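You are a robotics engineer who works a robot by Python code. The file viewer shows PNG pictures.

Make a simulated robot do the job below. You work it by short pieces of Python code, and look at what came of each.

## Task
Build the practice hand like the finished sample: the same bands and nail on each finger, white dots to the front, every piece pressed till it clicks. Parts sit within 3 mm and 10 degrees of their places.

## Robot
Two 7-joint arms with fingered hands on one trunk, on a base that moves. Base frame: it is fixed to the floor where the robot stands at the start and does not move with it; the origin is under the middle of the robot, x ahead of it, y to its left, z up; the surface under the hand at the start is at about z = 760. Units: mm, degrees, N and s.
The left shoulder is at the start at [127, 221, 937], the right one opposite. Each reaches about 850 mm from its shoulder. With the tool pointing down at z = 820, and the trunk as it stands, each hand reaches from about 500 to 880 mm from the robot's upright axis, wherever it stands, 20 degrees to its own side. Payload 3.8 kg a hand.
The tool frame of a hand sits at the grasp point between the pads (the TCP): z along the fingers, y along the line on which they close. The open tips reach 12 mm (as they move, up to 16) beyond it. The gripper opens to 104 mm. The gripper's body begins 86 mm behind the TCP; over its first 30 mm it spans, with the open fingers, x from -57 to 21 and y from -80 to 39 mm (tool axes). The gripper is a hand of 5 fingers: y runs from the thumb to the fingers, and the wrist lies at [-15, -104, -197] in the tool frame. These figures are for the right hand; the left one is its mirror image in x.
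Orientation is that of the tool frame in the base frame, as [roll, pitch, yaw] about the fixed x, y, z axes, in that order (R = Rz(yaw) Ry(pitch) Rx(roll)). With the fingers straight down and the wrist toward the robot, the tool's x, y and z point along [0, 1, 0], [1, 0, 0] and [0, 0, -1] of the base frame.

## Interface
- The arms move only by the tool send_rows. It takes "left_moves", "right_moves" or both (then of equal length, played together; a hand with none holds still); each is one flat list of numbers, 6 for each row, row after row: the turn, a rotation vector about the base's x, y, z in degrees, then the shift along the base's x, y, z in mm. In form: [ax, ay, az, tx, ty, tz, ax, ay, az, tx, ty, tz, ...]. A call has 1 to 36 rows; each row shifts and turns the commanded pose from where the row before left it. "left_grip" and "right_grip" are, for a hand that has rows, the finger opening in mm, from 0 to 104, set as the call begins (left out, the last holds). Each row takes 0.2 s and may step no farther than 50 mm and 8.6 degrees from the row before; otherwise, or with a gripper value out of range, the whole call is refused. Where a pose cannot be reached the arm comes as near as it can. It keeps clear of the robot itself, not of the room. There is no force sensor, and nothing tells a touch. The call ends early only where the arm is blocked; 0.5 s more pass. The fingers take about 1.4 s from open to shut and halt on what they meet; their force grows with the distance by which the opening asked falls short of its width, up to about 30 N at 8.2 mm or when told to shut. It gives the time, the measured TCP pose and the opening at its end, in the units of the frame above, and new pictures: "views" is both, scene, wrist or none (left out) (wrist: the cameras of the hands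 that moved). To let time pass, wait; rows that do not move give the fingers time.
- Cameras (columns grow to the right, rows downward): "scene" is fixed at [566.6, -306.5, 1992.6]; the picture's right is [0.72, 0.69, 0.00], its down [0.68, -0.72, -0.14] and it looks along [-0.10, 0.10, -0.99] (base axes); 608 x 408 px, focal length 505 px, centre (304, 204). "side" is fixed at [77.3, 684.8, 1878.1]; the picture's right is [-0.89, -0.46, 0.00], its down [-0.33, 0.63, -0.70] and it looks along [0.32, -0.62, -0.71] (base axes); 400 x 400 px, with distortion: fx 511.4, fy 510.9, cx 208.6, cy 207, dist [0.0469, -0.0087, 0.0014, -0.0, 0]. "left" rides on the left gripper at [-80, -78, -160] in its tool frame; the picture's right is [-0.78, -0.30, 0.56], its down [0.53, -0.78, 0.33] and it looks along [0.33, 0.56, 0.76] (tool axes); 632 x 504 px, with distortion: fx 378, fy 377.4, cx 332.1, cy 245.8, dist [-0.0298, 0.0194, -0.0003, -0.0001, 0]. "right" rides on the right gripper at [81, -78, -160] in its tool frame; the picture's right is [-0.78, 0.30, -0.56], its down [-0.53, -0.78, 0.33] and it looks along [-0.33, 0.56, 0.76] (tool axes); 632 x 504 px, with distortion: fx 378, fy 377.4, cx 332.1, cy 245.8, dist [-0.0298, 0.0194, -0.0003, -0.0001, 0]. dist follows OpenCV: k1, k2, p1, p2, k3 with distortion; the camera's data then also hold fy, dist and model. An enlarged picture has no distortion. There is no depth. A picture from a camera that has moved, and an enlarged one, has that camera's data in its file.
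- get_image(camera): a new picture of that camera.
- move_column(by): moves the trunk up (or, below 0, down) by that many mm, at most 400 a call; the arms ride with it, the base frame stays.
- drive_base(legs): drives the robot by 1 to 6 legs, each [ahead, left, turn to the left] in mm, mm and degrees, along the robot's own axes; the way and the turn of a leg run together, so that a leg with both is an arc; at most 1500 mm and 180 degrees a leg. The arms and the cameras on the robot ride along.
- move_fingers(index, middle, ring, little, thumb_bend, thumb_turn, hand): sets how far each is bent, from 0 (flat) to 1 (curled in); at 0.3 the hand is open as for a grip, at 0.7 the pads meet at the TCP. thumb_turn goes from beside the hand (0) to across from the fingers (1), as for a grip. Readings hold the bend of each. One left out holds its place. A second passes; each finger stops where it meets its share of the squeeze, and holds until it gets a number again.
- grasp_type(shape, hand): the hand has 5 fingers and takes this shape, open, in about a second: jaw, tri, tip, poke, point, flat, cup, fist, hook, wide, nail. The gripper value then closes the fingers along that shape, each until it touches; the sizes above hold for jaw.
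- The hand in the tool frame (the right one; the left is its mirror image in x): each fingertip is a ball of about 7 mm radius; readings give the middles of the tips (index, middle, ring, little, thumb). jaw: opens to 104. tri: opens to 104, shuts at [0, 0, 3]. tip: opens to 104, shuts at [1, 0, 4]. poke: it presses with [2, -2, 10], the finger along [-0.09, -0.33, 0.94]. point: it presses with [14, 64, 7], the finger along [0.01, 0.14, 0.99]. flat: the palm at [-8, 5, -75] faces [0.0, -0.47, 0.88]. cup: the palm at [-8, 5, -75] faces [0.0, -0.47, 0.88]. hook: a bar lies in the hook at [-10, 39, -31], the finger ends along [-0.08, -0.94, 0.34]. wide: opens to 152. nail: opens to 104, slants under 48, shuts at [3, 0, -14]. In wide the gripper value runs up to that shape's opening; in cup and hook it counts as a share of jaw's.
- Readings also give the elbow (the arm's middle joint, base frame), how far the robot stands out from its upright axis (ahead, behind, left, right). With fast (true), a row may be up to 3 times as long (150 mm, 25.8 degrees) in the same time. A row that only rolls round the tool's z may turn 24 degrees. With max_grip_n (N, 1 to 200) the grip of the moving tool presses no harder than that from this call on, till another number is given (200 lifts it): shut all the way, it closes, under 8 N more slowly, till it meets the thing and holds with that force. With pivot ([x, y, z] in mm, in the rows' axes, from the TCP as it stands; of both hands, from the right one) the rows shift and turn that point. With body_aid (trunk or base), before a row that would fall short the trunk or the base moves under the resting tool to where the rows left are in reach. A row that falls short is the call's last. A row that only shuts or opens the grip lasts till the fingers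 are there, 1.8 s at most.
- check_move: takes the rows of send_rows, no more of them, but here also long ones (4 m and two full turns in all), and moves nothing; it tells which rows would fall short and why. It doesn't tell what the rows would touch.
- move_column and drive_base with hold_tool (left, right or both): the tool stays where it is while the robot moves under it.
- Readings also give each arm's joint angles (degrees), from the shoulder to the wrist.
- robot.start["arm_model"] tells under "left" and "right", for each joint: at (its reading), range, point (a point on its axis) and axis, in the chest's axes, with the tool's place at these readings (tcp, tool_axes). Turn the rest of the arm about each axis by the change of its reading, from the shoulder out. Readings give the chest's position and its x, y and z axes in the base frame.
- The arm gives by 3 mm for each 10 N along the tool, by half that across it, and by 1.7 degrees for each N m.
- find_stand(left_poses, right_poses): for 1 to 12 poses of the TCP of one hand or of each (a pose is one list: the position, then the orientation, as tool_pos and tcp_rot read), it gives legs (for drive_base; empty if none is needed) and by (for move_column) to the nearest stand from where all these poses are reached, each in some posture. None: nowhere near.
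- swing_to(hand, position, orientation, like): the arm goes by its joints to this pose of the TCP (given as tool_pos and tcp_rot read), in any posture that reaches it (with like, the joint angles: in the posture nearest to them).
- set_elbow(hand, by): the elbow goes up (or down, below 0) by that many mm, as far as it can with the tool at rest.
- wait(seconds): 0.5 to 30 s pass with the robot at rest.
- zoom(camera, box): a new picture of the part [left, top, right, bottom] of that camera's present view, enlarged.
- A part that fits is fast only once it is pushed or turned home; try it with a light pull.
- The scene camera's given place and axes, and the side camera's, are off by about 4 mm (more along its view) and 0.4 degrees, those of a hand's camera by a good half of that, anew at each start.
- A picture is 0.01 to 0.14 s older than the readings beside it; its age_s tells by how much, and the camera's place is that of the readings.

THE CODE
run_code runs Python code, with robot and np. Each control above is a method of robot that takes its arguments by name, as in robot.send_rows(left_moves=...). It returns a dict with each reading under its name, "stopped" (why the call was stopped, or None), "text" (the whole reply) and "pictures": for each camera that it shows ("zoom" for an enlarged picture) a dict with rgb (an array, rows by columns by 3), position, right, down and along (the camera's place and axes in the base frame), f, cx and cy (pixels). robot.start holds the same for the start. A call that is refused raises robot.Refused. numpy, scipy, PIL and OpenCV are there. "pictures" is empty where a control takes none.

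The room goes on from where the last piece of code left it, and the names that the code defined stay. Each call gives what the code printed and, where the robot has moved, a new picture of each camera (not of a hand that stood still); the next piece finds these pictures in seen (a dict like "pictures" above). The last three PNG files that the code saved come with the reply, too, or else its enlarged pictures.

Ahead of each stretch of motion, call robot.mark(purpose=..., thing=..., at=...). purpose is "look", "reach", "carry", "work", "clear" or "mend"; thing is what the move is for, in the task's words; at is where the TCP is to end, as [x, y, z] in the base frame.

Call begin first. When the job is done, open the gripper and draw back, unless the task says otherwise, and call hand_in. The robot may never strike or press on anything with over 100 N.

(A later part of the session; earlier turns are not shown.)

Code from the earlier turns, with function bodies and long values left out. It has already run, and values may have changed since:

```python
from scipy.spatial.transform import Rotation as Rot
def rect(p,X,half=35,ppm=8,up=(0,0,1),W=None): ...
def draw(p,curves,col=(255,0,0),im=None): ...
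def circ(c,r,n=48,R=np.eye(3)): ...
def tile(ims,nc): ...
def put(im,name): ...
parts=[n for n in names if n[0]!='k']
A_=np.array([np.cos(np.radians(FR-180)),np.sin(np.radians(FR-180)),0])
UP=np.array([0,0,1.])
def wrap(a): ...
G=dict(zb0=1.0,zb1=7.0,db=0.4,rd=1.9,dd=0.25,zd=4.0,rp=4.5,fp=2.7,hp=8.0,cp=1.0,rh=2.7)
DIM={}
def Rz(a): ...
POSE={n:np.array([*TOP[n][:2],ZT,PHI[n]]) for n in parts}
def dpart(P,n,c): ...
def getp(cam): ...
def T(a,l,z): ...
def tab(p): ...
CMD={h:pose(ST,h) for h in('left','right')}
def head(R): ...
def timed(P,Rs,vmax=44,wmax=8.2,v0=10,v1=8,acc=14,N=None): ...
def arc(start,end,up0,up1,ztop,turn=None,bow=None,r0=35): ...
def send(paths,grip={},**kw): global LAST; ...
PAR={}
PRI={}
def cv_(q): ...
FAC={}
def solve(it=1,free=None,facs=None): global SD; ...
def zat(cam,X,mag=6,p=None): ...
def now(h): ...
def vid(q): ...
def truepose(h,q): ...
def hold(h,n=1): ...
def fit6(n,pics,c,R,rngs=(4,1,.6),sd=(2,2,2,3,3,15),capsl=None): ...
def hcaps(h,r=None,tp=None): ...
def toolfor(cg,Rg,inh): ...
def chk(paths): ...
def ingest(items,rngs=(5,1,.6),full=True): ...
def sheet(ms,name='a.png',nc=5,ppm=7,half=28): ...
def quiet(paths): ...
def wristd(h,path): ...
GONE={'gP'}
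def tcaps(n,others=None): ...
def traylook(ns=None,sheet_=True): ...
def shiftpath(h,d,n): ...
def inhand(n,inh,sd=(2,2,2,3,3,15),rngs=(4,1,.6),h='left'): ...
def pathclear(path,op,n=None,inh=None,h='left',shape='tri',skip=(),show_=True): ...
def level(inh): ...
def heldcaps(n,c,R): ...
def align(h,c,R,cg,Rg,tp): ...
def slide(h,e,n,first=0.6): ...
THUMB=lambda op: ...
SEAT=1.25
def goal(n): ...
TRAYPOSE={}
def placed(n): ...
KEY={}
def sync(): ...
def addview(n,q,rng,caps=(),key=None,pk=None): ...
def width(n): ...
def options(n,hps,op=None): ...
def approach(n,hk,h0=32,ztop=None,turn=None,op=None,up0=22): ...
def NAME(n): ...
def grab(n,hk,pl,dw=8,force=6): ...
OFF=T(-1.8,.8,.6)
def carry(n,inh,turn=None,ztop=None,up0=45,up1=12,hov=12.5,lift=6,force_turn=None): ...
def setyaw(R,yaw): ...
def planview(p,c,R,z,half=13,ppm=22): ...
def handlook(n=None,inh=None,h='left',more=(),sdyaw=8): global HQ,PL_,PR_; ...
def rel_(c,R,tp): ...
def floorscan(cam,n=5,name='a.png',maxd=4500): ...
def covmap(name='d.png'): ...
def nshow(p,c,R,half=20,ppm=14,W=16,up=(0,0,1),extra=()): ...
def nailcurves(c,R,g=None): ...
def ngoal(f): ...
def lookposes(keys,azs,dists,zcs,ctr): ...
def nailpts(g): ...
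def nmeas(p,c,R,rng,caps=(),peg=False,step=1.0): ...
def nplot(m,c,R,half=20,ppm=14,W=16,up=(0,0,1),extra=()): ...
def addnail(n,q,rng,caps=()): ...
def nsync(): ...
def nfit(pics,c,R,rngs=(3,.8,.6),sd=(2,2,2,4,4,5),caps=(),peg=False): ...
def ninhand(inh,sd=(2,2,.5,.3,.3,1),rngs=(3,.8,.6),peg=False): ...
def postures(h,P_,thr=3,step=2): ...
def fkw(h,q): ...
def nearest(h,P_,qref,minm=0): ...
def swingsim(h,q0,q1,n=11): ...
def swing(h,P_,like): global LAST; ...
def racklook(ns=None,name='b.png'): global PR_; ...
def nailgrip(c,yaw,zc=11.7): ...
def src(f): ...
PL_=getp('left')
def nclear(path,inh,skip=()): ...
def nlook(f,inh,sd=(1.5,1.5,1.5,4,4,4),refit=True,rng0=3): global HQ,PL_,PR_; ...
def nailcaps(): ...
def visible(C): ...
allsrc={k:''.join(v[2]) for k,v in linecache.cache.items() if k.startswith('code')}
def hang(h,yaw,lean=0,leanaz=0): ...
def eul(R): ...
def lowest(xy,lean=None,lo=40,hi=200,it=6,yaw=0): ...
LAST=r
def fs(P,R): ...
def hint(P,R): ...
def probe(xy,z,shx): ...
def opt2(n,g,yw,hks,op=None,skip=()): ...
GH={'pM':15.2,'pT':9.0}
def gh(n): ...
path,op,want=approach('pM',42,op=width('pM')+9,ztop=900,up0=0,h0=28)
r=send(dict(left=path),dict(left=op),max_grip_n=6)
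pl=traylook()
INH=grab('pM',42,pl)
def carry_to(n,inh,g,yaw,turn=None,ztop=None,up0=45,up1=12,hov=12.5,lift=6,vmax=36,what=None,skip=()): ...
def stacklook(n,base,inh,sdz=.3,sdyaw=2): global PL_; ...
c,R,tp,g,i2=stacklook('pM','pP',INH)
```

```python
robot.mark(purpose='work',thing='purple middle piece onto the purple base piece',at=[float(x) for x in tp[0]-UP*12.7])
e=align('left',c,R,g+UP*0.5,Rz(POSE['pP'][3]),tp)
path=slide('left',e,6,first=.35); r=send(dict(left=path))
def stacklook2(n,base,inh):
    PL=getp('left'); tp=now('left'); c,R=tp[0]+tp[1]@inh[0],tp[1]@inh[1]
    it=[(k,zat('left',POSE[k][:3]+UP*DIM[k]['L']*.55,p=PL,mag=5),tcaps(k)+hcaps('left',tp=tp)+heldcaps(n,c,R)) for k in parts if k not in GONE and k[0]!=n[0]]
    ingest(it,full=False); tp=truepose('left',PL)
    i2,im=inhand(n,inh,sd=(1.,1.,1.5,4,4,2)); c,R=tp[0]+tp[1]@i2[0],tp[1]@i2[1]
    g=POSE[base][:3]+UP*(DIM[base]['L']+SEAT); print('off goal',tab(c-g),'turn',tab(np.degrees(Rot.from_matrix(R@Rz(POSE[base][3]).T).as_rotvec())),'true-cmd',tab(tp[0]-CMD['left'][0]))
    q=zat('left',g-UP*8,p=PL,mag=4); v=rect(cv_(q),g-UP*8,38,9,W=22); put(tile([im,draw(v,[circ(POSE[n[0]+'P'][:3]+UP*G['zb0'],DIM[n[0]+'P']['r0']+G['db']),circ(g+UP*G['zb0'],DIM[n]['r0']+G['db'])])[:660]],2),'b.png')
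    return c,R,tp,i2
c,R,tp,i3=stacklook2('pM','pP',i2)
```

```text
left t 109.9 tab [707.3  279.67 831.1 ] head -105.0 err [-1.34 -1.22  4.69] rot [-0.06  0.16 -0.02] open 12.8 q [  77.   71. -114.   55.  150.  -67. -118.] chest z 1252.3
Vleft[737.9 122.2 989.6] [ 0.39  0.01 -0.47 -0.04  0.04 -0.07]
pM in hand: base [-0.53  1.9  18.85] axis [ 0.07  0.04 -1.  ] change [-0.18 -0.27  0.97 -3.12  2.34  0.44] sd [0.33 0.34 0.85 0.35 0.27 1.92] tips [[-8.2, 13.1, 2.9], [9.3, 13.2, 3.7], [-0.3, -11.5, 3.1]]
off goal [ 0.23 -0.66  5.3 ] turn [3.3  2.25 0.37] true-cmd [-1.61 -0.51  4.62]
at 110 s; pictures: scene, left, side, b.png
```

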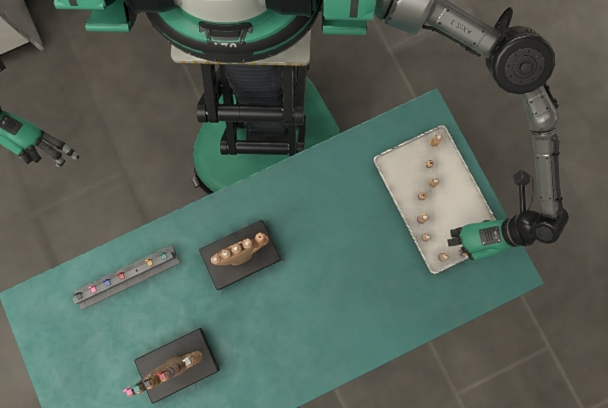

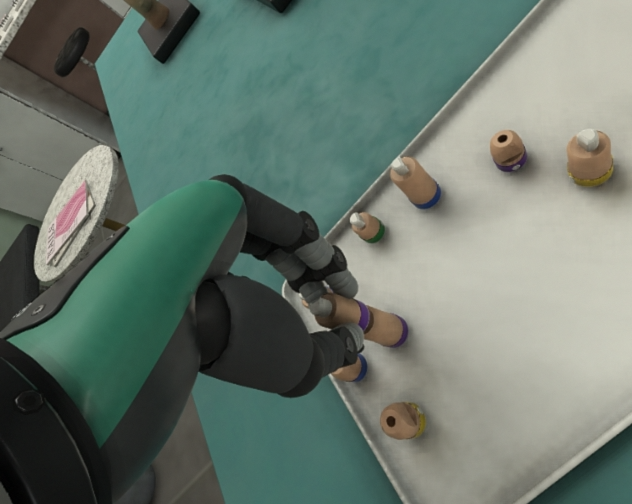

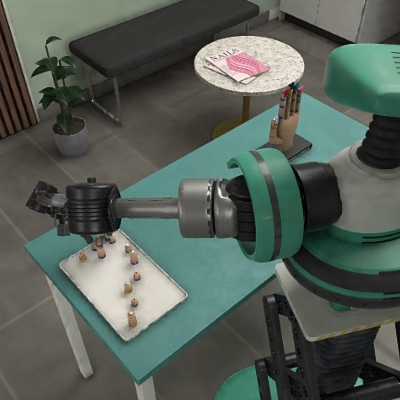

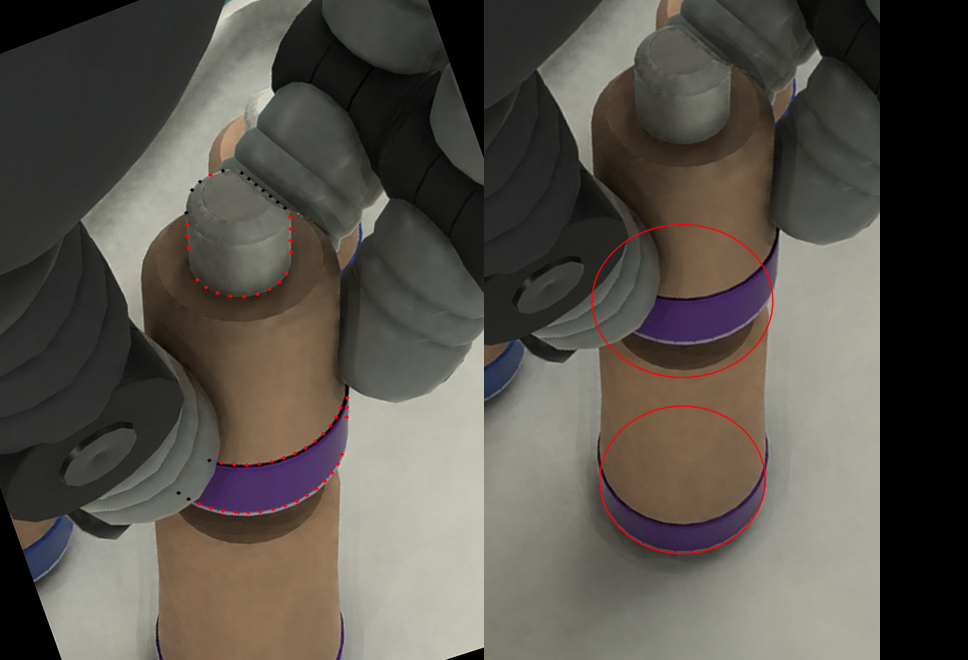

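```python
path=slide('left',(CMD['left'][0]+T(-.6,1.2,-9),CMD['left'][1]),5,first=.4)
r=send(dict(left=path),dict(left=width('pM')-12),max_grip_n=12)
c,R,tp,i4=stacklook2('pM','pP',i3)
```

```text
left t 111.4 tab [707.59 282.02 822.6 ] head -105.0 err [-0.45 -0.07  5.19] rot [-0.3   0.01 -0.02] open 12.4 q [  76.   71. -112.   55.  150.  -67. -119.] chest z 1246.9
Vleft[739.3 123.7 983. ] [ 0.8  -1.17 -0.34  0.02  0.05  0.03]
pM in hand: base [-0.83  2.07 17.56] axis [ 0.05  0.03 -1.  ] change [ 0.15 -0.38  1.27  0.92 -0.3   0.39] sd [0.32 0.33 0.71 0.32 0.27 1.94] tips [[-8.2, 13.1, 2.9], [9.4, 13.2, 3.7], [-0.3, -11.5, 3.1]]
off goal [-0.04 -0.    0.46] turn [2.56 1.34 0.75] true-cmd [-0.97 -0.89  7.49]
at 111 s; pictures: scene, left, side, b.png
```

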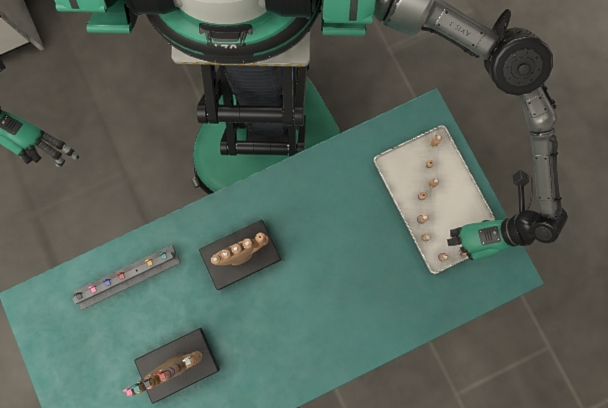

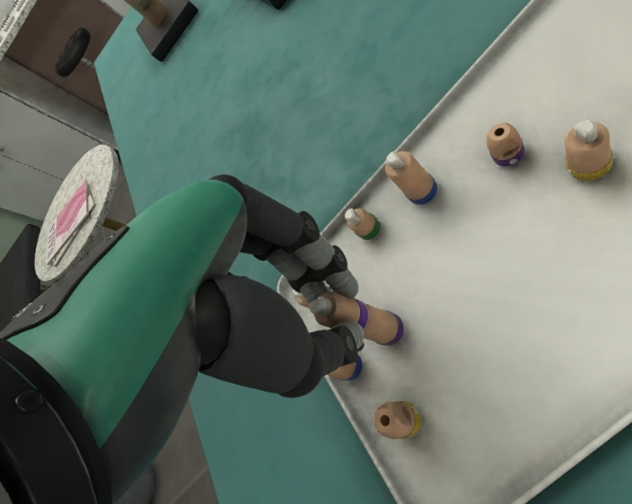

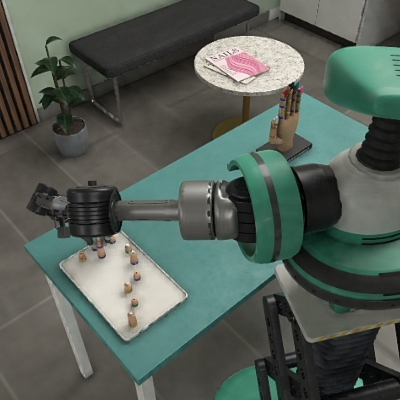

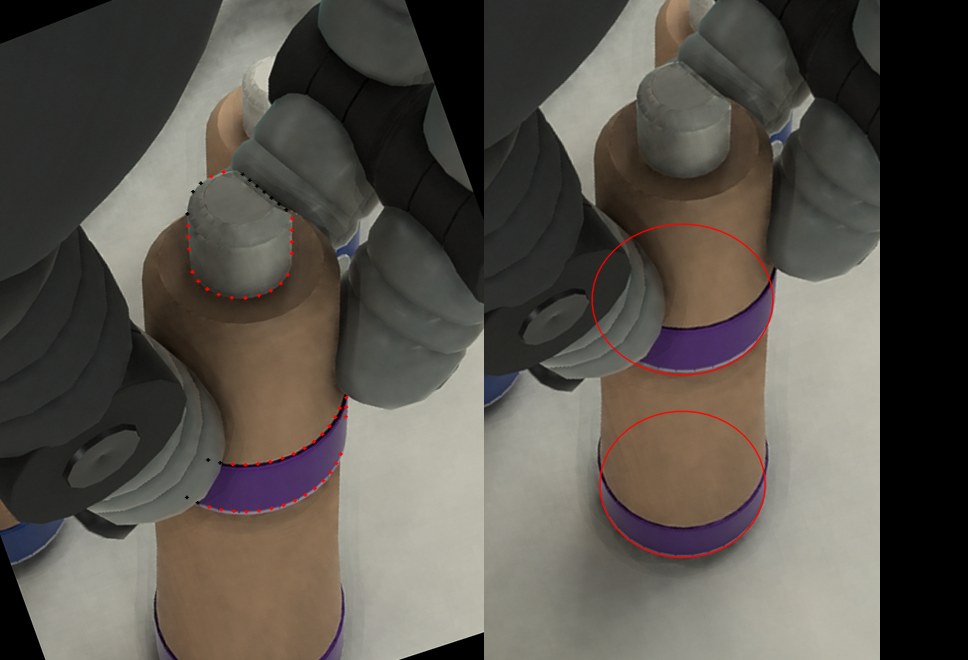

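```python
path=slide('left',(CMD['left'][0]+T(-.6,1.2,-3),CMD['left'][1]),3,first=.6)
r=send(dict(left=path))
c,R,tp,i5=stacklook2('pM','pP',i4)
```

```text
left t 112.1 tab [705.74 281.54 823.2 ] head -104.9 err [-1.7  -1.76  8.79] rot [-0.33 -0.08  0.08] open 12.7 q [  75.   71. -112.   55.  150.  -67. -119.] chest z 1246.9
Vleft[736.7 124.4 982.3] [ 0.37  0.54 -0.16  0.05 -0.03 -0.06]
pM in hand: base [-0.53  2.09 16.77] axis [ 0.03  0.01 -1.  ] change [-0.02  0.26  0.81  1.46 -0.92 -0.36] sd [0.33 0.33 0.72 0.31 0.27 1.82] tips [[-8.2, 13.1, 2.9], [9.4, 13.2, 3.7], [-0.3, -11.5, 3.1]]
off goal [-0.23  0.09  0.49] turn [1.11 0.06 0.44] true-cmd [-0.89 -1.87  9.72]
at 112 s; pictures: scene, side, b.png
```

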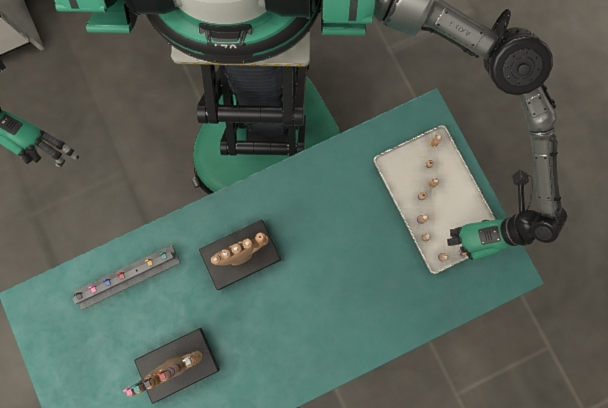

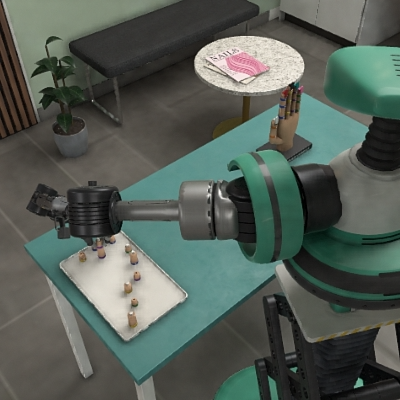

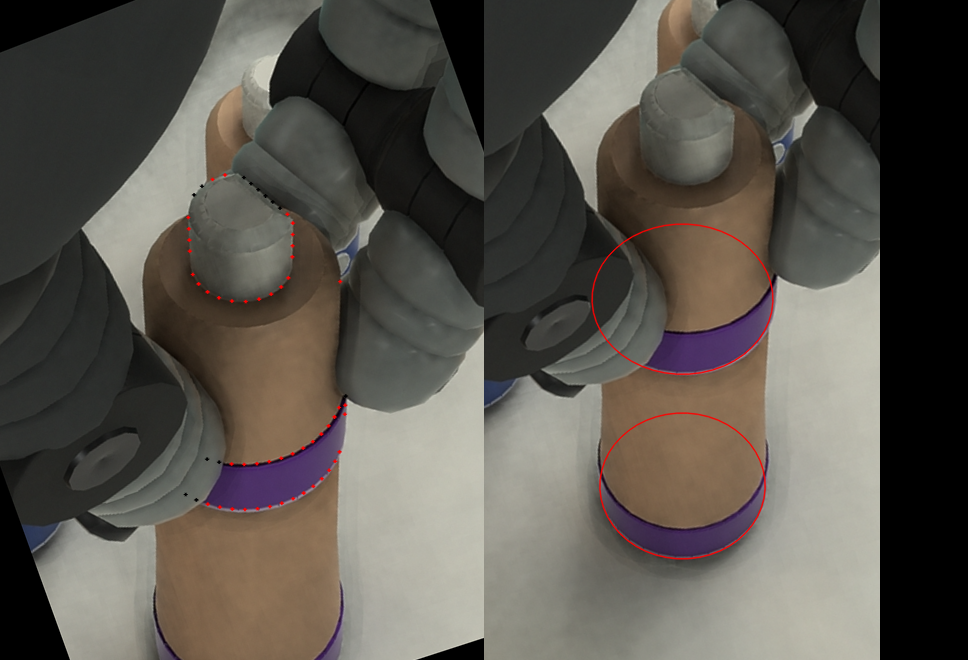

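```python
robot.mark(purpose='clear',thing='purple middle piece',at=[float(x) for x in CMD['left'][0]+UP*45])
send(dict(left=slide('left',(CMD['left'][0]+T(0.4,-.9,8.5),CMD['left'][1]),2)),dict(left=width('pM')-8),max_grip_n=8)
send(dict(left=hold('left')),dict(left=width('pT')+11))
# the middle piece now stands on the base piece
TRAYPOSE['pM']=POSE['pM'].copy(); PAR['SpM']=np.r_[POSE['pP'][:3]+UP*(DIM['pP']['L']+SEAT),POSE['pP'][3]]; PRI['SpM']=(PAR['SpM'].copy(),np.array([1.5,1.5,.7,4.])); KEY['pM']='SpM'; sync(); GONE.discard('pM')
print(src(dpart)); print([l for s in allsrc.values() for l in s.split('\n') if 'addview=' in l or '_add' in l][:6])
path,op,want=approach('pT',-27,up0=28,ztop=875,h0=30)
```

```text
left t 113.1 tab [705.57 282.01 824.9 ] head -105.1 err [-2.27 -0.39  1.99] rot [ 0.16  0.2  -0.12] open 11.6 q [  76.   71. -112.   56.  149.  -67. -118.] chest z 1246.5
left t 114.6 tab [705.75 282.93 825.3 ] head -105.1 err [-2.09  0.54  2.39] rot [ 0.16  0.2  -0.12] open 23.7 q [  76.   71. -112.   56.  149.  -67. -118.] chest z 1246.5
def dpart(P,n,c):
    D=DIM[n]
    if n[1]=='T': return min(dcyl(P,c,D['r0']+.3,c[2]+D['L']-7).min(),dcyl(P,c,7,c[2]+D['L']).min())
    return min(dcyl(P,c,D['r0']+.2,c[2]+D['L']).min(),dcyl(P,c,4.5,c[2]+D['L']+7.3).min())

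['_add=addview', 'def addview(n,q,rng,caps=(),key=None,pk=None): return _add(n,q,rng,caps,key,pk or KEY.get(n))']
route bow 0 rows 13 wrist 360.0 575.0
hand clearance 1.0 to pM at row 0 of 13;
at 115 s; pictures: scene, left, side
```

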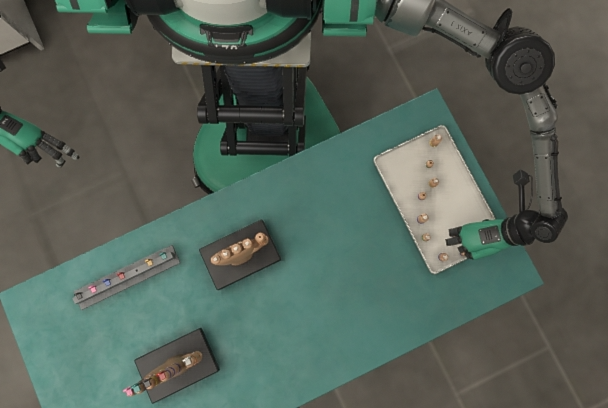

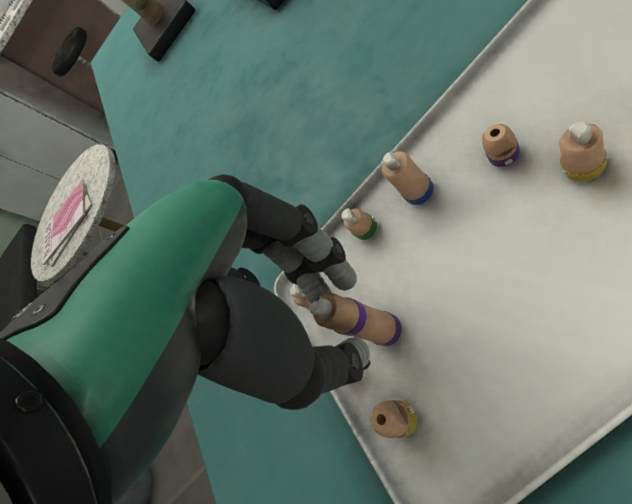

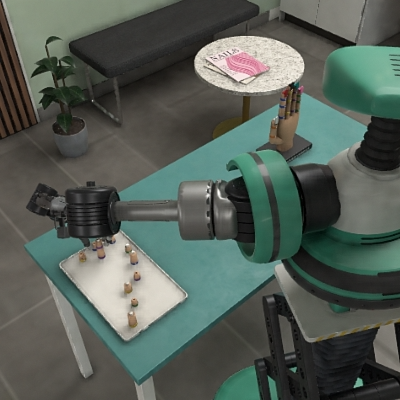

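```python
traylook(sheet_=False)
def tailclear(path,op,k,**kw):
    s=CMD['left']; CMD['left']=path[k-1]
    try: return pathclear(path[k:],op,**kw)
    finally: CMD['left']=s
print(tab(POSE['pM'][:3]),POSE['pM'][3],tab(POSE['pP'][:3]),[tab(p).round().tolist() for p,R in path])
cl=tailclear(path,op,2,skip=('pT',))
if cl>4:
    r=send(dict(left=path),dict(left=op),max_grip_n=6); pl=traylook()
    print(tab(POSE['pT'][:3]),POSE['pT'][3],LAST['right_bend'],LAST['right_fingertips'])
```

```text
Vleft[738.5 124.3 984.9] [ 1.33  0.23  0.75 -0.04 -0.05  0.04]
[705.62 280.51 807.3 ] 231.33492174674896 [706.22 279.24 764.35] [[708.0, 282.0, 840.0], [703.0, 281.0, 862.0], [685.0, 277.0, 870.0], [669.0, 273.0, 872.0], [655.0, 270.0, 872.0], [641.0, 266.0, 871.0], [628.0, 263.0, 868.0], [615.0, 260.0, 863.0], [602.0, 257.0, 856.0], [590.0, 254.0, 846.0], [582.0, 252.0, 833.0], [580.0, 252.0, 819.0], [580.0, 252.0, 806.0]]
hand clearance 13.5 to bP at row 10 of 11; 
left t 117.8 tab [577.54 251.91 807.4 ] head -27.0 err [-2.21  0.34  0.91] rot [-0.13 -0.04  0.  ] open 23.7 q [  87.  106. -133.  120.   16.  -20.   64.] chest z 1248.7
Vleft[518.1  34.5 967.9] [ 0.69  0.54 -0.29  0.01  0.05 -0.02]
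[578.15 252.3  764.34] 45.33819307082141 [0.05, 0.33, 0.95, 0.96, 0.61, 1.0] [[12.1, 92.3, -21.2], [-11.0, 57.2, -1.1], [-25.0, -7.3, -55.5], [-35.6, -7.6, -62.0], [-0.1, -19.9, 3.1]]
at 118 s; pictures: scene, left, side, a.png
```

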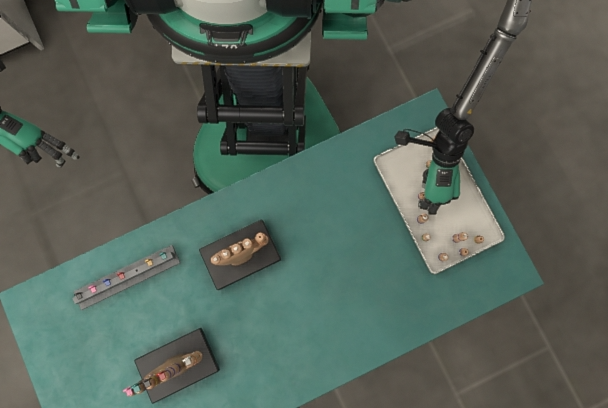

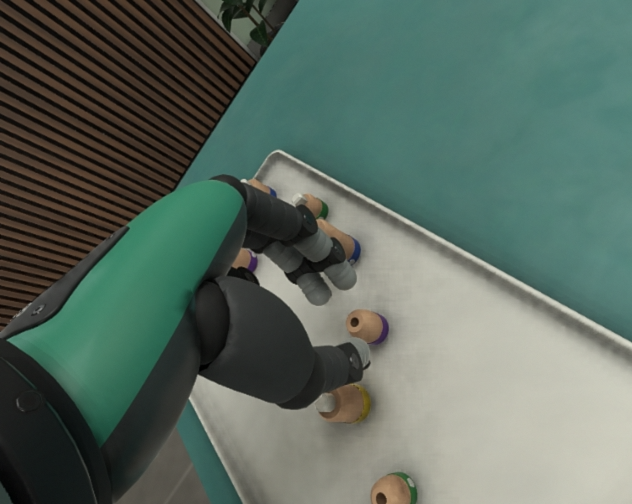

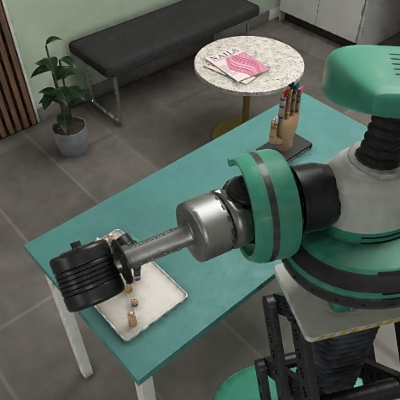

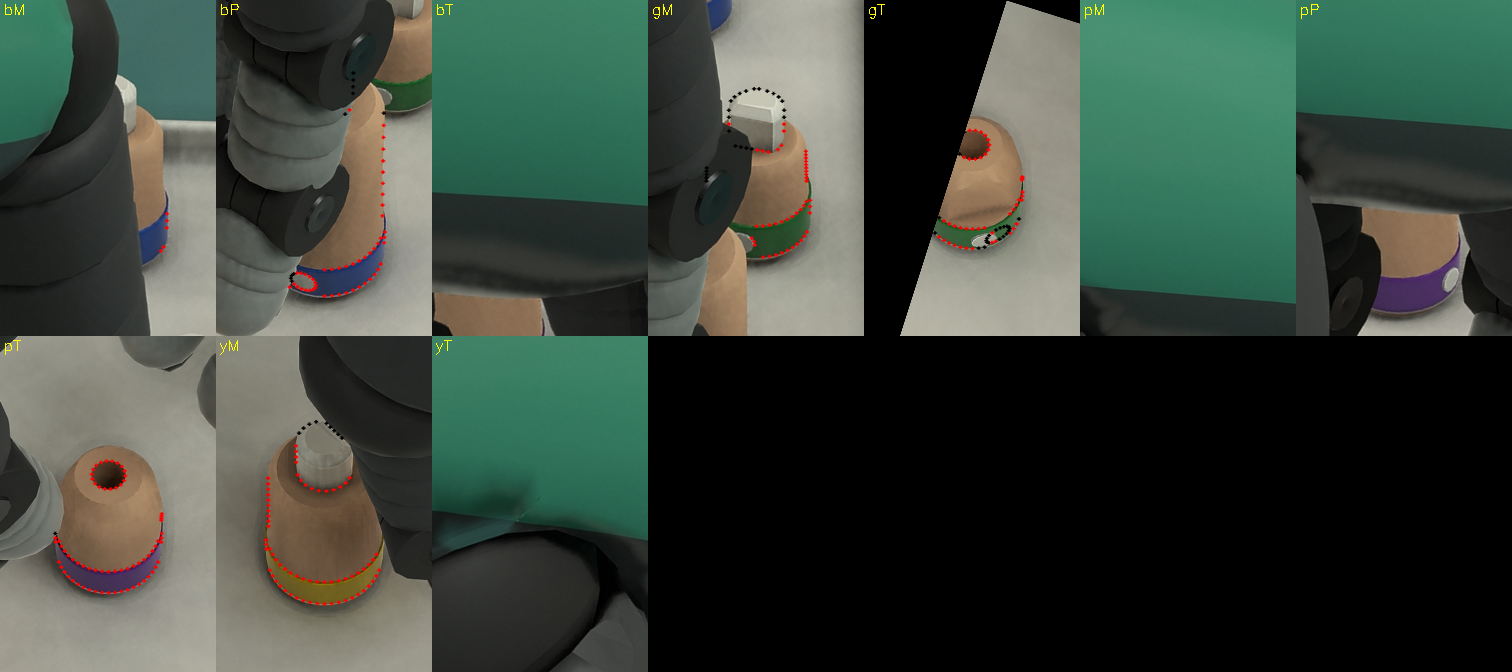

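```python
def rekey(n,key,sd=(1.5,1.5,.4,4.),x=None):
    PAR[key]=np.array(POSE[n] if x is None else x,float).copy(); PRI[key]=(PAR[key].copy(),np.array(sd,float)); KEY[n]=key; sync()
for k in [k for k in FAC if k[0]=='TpP' and k[2] in('Vleft[738.5 124.3 984.9]',vid(pl))]: del FAC[k]
solve(2); rekey('pP','SpP',x=np.r_[POSE['pM'][:2],POSE['pP'][2],POSE['pM'][3]])
print([round(POSE[k][2],2) for k in parts if k not in GONE],tab(POSE['pM'][:3]))
GH['pT']=9.7
INH=grab('pT',-27,pl)
```

```text
[np.float64(764.36), np.float64(764.34), np.float64(764.37), np.float64(764.34), np.float64(764.37), np.float64(807.31), np.float64(764.36), np.float64(764.34), np.float64(764.39), np.float64(764.36), np.float64(764.39)] [705.68 280.55 807.31]
left t 119.2 tab [578.07 250.51 776.2 ] head -27.1 err [-2.45 -1.15  0.8 ] rot [-0.17  0.11 -0.05] open 24.0 q [  92.  100. -142.  114.   -0.  -18.   83.] chest z 1248.9
pT in hand: base [-0.08 -0.66 13.09] axis [-0. -0. -1.] change [-0.16  0.37 -0.09 -0.02 -0.04  0.01] sd [0.1  0.11 0.23 0.09 0.09 0.5 ] tips [[-9.2, 19.2, 3.9], [9.0, 19.7, 4.2], [-0.4, -20.7, 3.3]]
left t 120.5 tab [578.01 250.38 775.9 ] head -27.1 err [-2.5  -1.28  0.5 ] rot [-0.17  0.11 -0.05] open 11.9 q [  92.  100. -142.  114.   -0.  -18.   83.] chest z 1248.9
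pT in hand: base [ 0.63  2.23 12.93] axis [-0.04  0.02 -1.  ] change [ 0.55 -2.93  0.16  0.88 -2.53 -0.01] sd [0.12 0.16 0.29 0.31 0.23 2.  ] tips [[-7.8, 13.5, 4.2], [8.4, 12.4, 3.4], [0.0, -13.0, 3.0]]
at 120 s; pictures: scene, left, side, a.png
```

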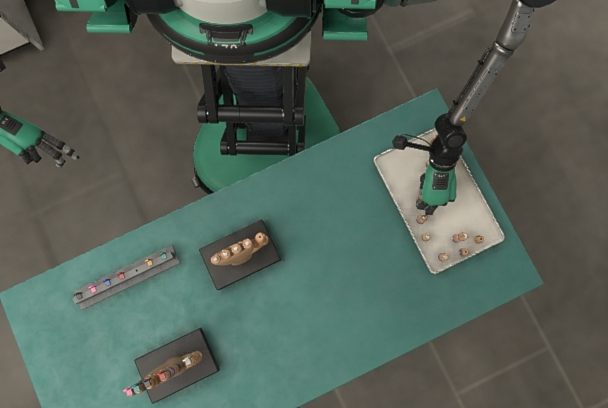

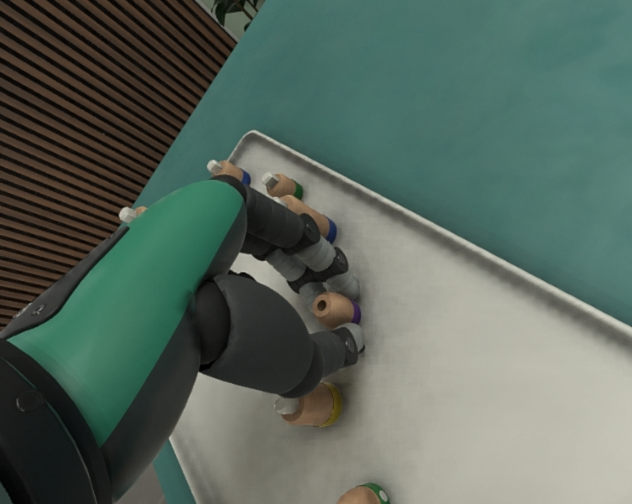

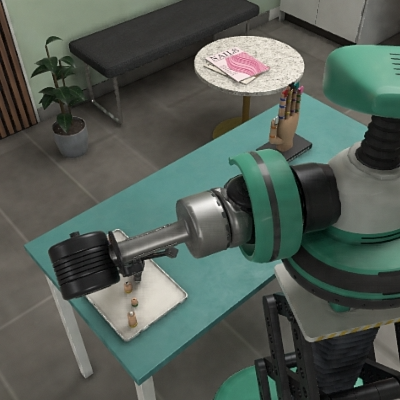

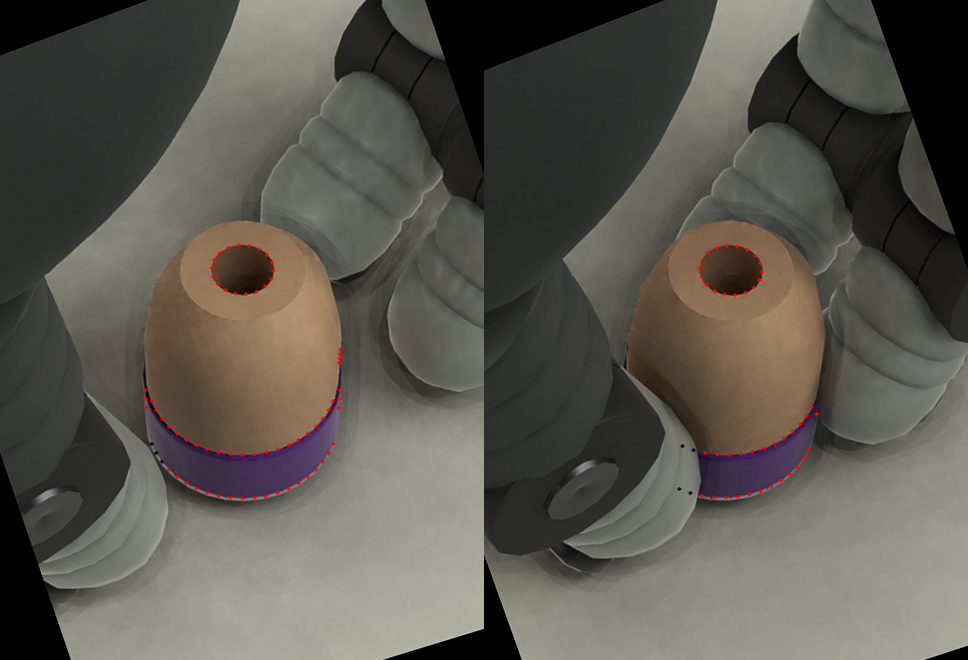

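```python
gT_=POSE['pM'][:3]+UP*(DIM['pM']['L']+SEAT)
for tn in(-175,185):
    try:
        carry_to('pT',INH,gT_,POSE['pM'][3],turn=tn,up0=48,ztop=880); break
    except AssertionError as e: print('failed',tn,e); assert 'slipped' not in str(e)
else: raise SystemExit
c,R,tp,g,i2=stacklook('pT','pM',INH)
```

```text
hand clearance 10.0 to pM at row 25 of 26; piece 5.8 to pM at row 25
bow 0 rows 26 turn -174
left t 121.3 tab [577.8  251.79 781.5 ] head -27.1 err [-2.72  0.14  0.1 ] rot [-0.17  0.11 -0.05] open 12.3 q [  91.  100. -142.  115.    0.  -18.   82.] chest z 1251.9
pT in hand: base [ 0.35  1.75 11.84] axis [-0.05  0.02 -1.  ] change [-0.2   0.51  1.09  0.38 -0.57 -0.  ] sd [0.25 0.36 0.78 0.4  0.35 1.  ] tips [[-7.8, 13.5, 4.2], [8.4, 12.4, 3.4], [0.0, -13.0, 3.0]]
left t 129.2 tab [708.34 278.35 859.4 ] head 158.9 err [-1.45 -1.18  0.15] rot [0.22 0.02 0.02] open 11.3 q [ 68.  55. -83.  50. -92. 107.   1.] chest z 1248.9
Vleft[ 871.8   17.5 1018.7] [ 0.49 -0.69 -0.69  0.04 -0.02 -0.11]
pT in hand: base [ 1.4   2.87 12.75] axis [-0.08 -0.02 -1.  ] change [ 0.75 -0.67  0.16 -2.35 -2.12 -0.05] sd [0.12 0.18 0.29 0.35 0.25 2.  ] tips [[-9.3, 12.0, 4.1], [9.3, 12.7, 3.1], [0.0, -13.0, 3.0]]
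pT off goal [-1.48 -1.41 13.46] turn [-3.82  2.95 -0.8 ] true-cmd [-2.11 -0.8   0.86] base [705.95 279.92 806.82] 231.7687520277732
at 129 s; pictures: scene, left, side, c.png, a.png, b.png
```

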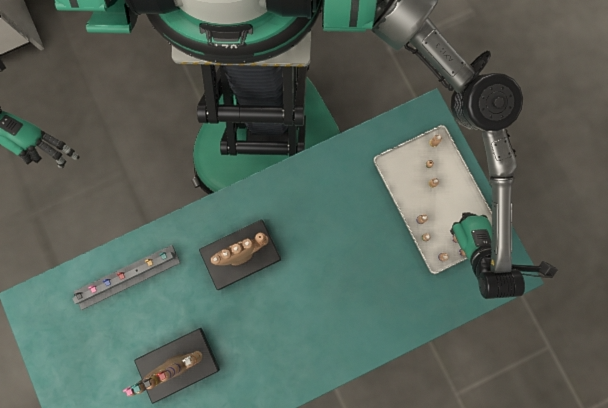

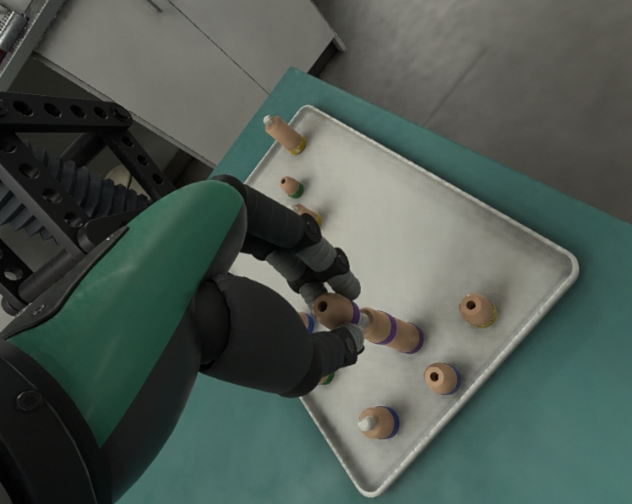

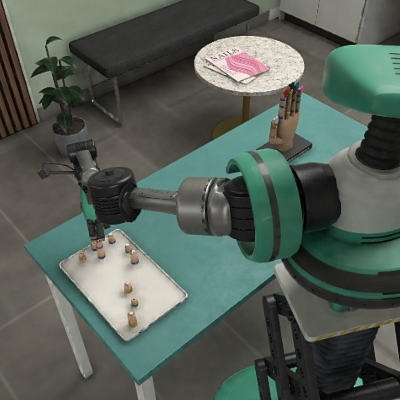

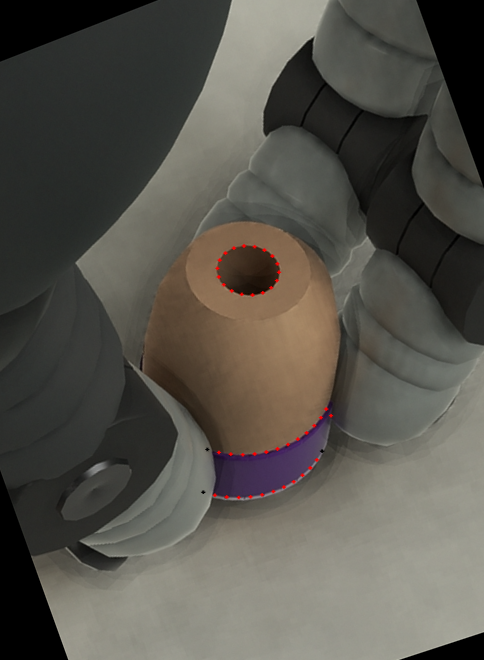

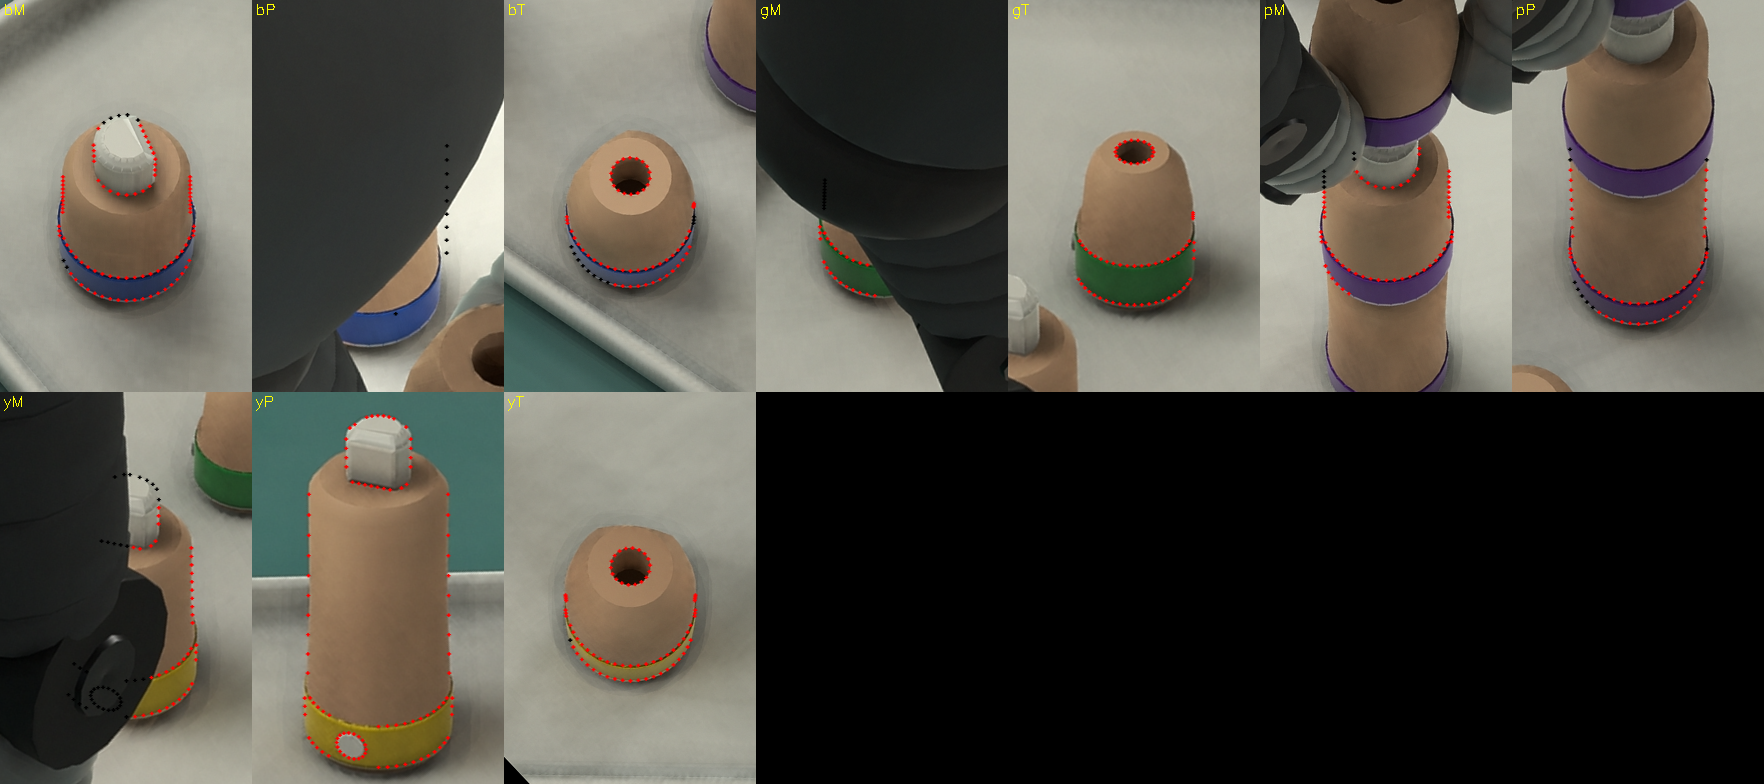

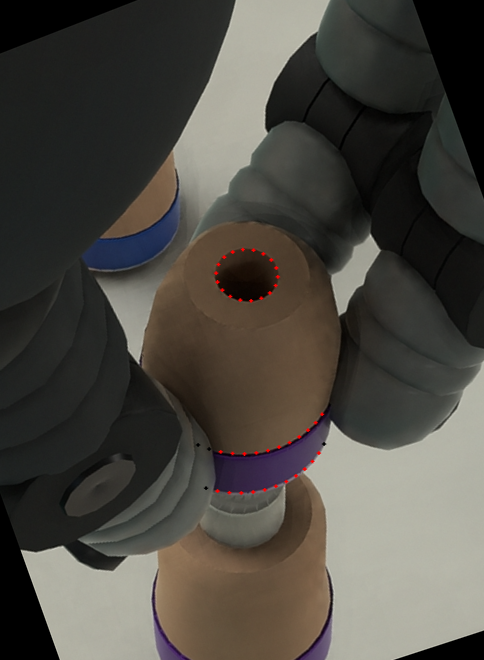

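```python
qs=zat('side',g+UP*5,mag=8); ql=zat('left',c+UP*12,p=PL_,mag=5); ps=cv_(qs)
cM,RM,xM,sM,mM=fit6('pM',[ps],POSE['pM'][:3],Rz(POSE['pM'][3]),(3,1,.6),(2,2,.1,.1,.1,8),hcaps('left',tp=tp)+heldcaps('pT',c,R))
print('pM by side',tab(cM-POSE['pM'][:3]),xM)
v=rect(ps,g+UP*0,45,9,W=30); put(draw(v,[circ(c+R@UP*G['zb0'],DIM['pT']['r0']+G['db'],R=R),circ(POSE['pM'][:3]+UP*G['zb0'],DIM['pM']['r0']+G['db'])]),'a.png'); put(v['rgb'],'b.png')
```

```text
pM by side [-0.18  0.03  0.  ] [ 0.03 -0.18  0.   -0.02  0.01 -0.15]
at 129 s; pictures: a.png, b.png
```

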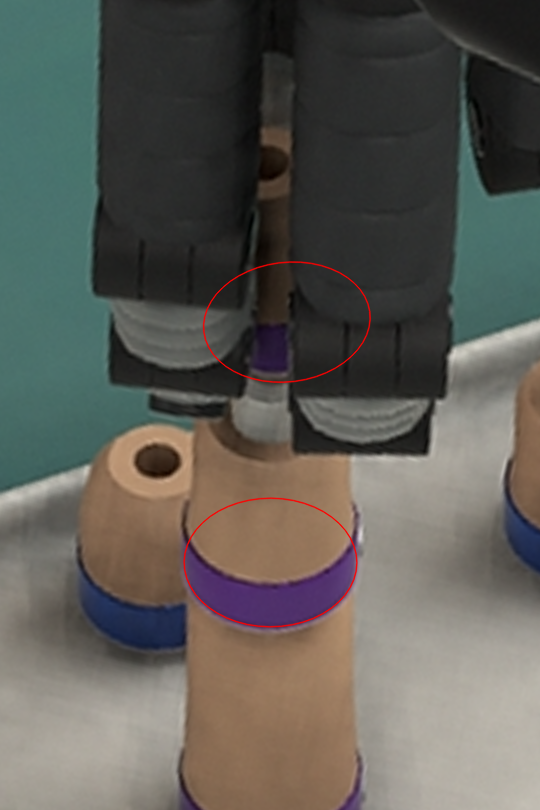

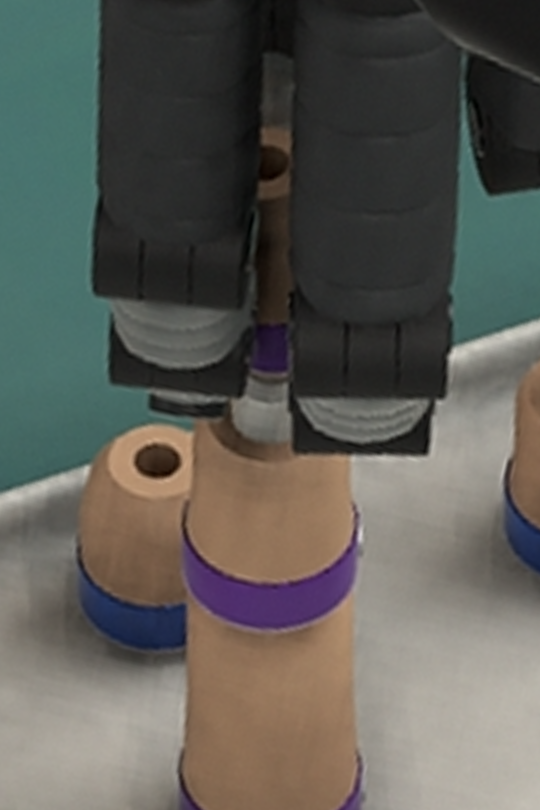

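```python
u=cv_(ql)['position']-c; u/=np.linalg.norm(u); c2=c+u*1.0; i2=rel_(c2,R,tp); print(i2[0])
robot.mark(purpose='work',thing='purple tip onto the purple middle piece',at=[float(x) for x in tp[0]-UP*14])
Rg=Rz(POSE['pM'][3]); e=align('left',c2,R,g+UP*9.5,Rg,tp)
path=slide('left',e,3,first=.9); assert chk(dict(left=path)); r=send(dict(left=path))
c,R,tp,g,i3=stacklook('pT','pM',i2)
```

```text
[ 1.    2.47 11.92]
left t 130.2 tab [709.32 280.   855.3 ] head 159.3 err [-0.82  0.06  0.74] rot [ 0.08 -0.02 -0.33] open 11.3 q [ 67.  56. -84.  54. -94. 105.   6.] chest z 1248.9
Vleft[ 862.9   14.2 1023.8] [-0.65  0.67  1.55  0.01 -0.03  0.04]
pT in hand: base [ 1.12  2.49 11.82] axis [-0.09 -0.03 -1.  ] change [ 0.13 -0.02  0.09 -0.42 -0.35 -0.05] sd [0.11 0.17 0.29 0.35 0.25 2.  ] tips [[-9.3, 12.0, 4.1], [9.3, 12.7, 3.1], [0.0, -13.0, 3.0]]
pT off goal [ 0.05  0.31 10.  ] turn [-0.42  0.47 -0.3 ] true-cmd [-1.92 -0.24  1.26] base [706.05 280.01 806.82] 231.84998964868063
at 130 s; pictures: scene, left, side, a.png, b.png
```

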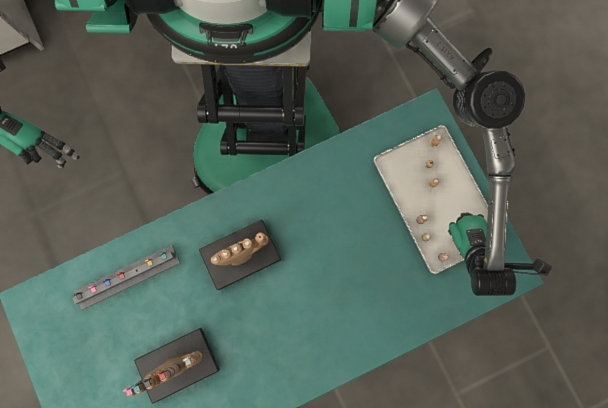

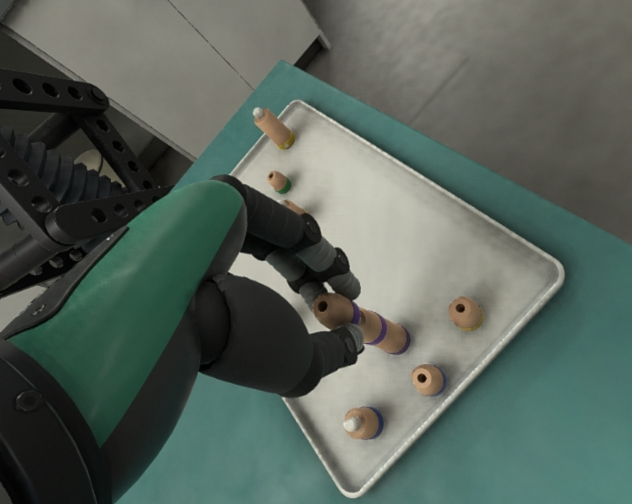

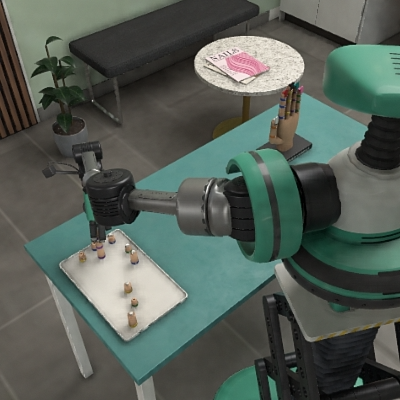

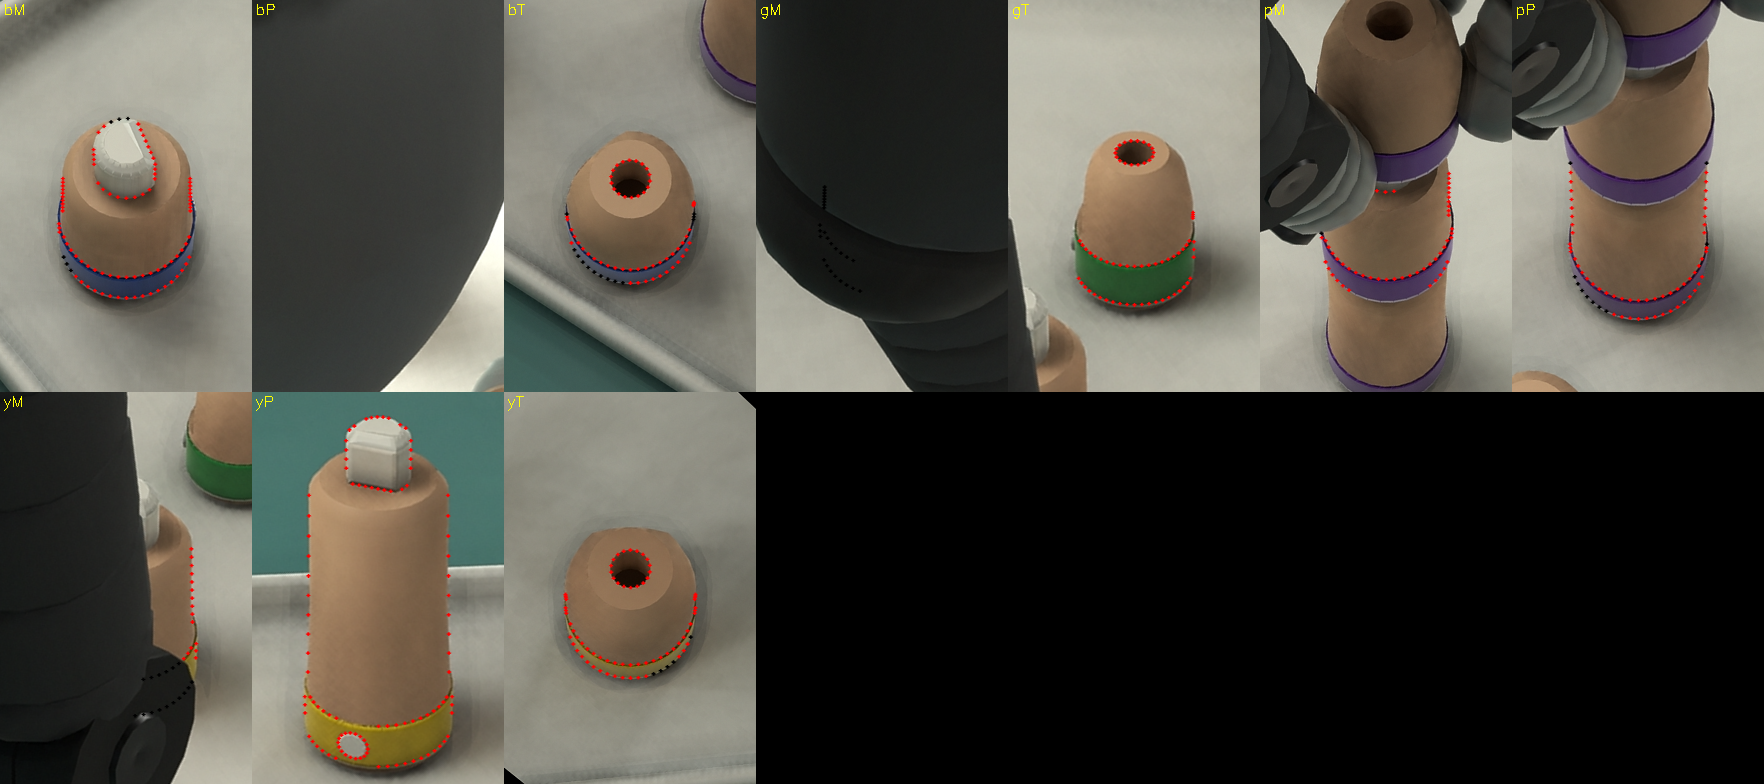

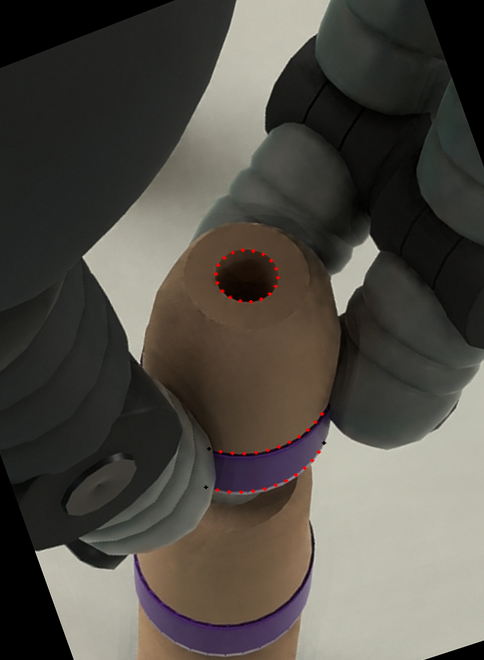

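```python
path=slide('left',(CMD['left'][0]+T(0,-.2,-9.3),CMD['left'][1]),4); r=send(dict(left=path))
c,R,tp,i4=stacklook2('pT','pM',i3)
qs=zat('side',g+UP*5,mag=8); v=rect(cv_(qs),g-UP*20,55,7,W=30); put(draw(v,[circ(g+UP*G['zb0'],DIM['pT']['r0']+G['db']),circ(POSE['pM'][:3]+UP*G['zb0'],DIM['pM']['r0']+G['db']),circ(POSE['pP'][:3]+UP*G['zb0'],DIM['pP']['r0']+G['db'])]),'a.png')
```

```text
left t 131.4 tab [708.08 279.32 849.6 ] head 159.4 err [-2.06 -0.42  4.34] rot [ 0.05 -0.11 -0.24] open 12.0 q [ 67.  55. -84.  53. -94. 104.   6.] chest z 1247.1
Vleft[ 860.6   13.  1016. ] [-0.21  0.25 -0.58 -0.01 -0.09 -0.02]
pT in hand: base [0.89 2.55 9.7 ] axis [-0.07  0.01 -1.  ] change [-0.05 -0.13  2.13  2.54  1.17 -0.09] sd [0.25 0.34 0.83 0.48 0.35 2.  ] tips [[-9.3, 12.0, 4.1], [9.3, 12.7, 3.1], [0.0, -12.2, 2.7]]
off goal [-0.27 -0.9   5.88] turn [-0.11 -2.36 -0.38] true-cmd [-2.16 -1.34  4.32]
at 131 s; pictures: scene, left, side, b.png, a.png
```

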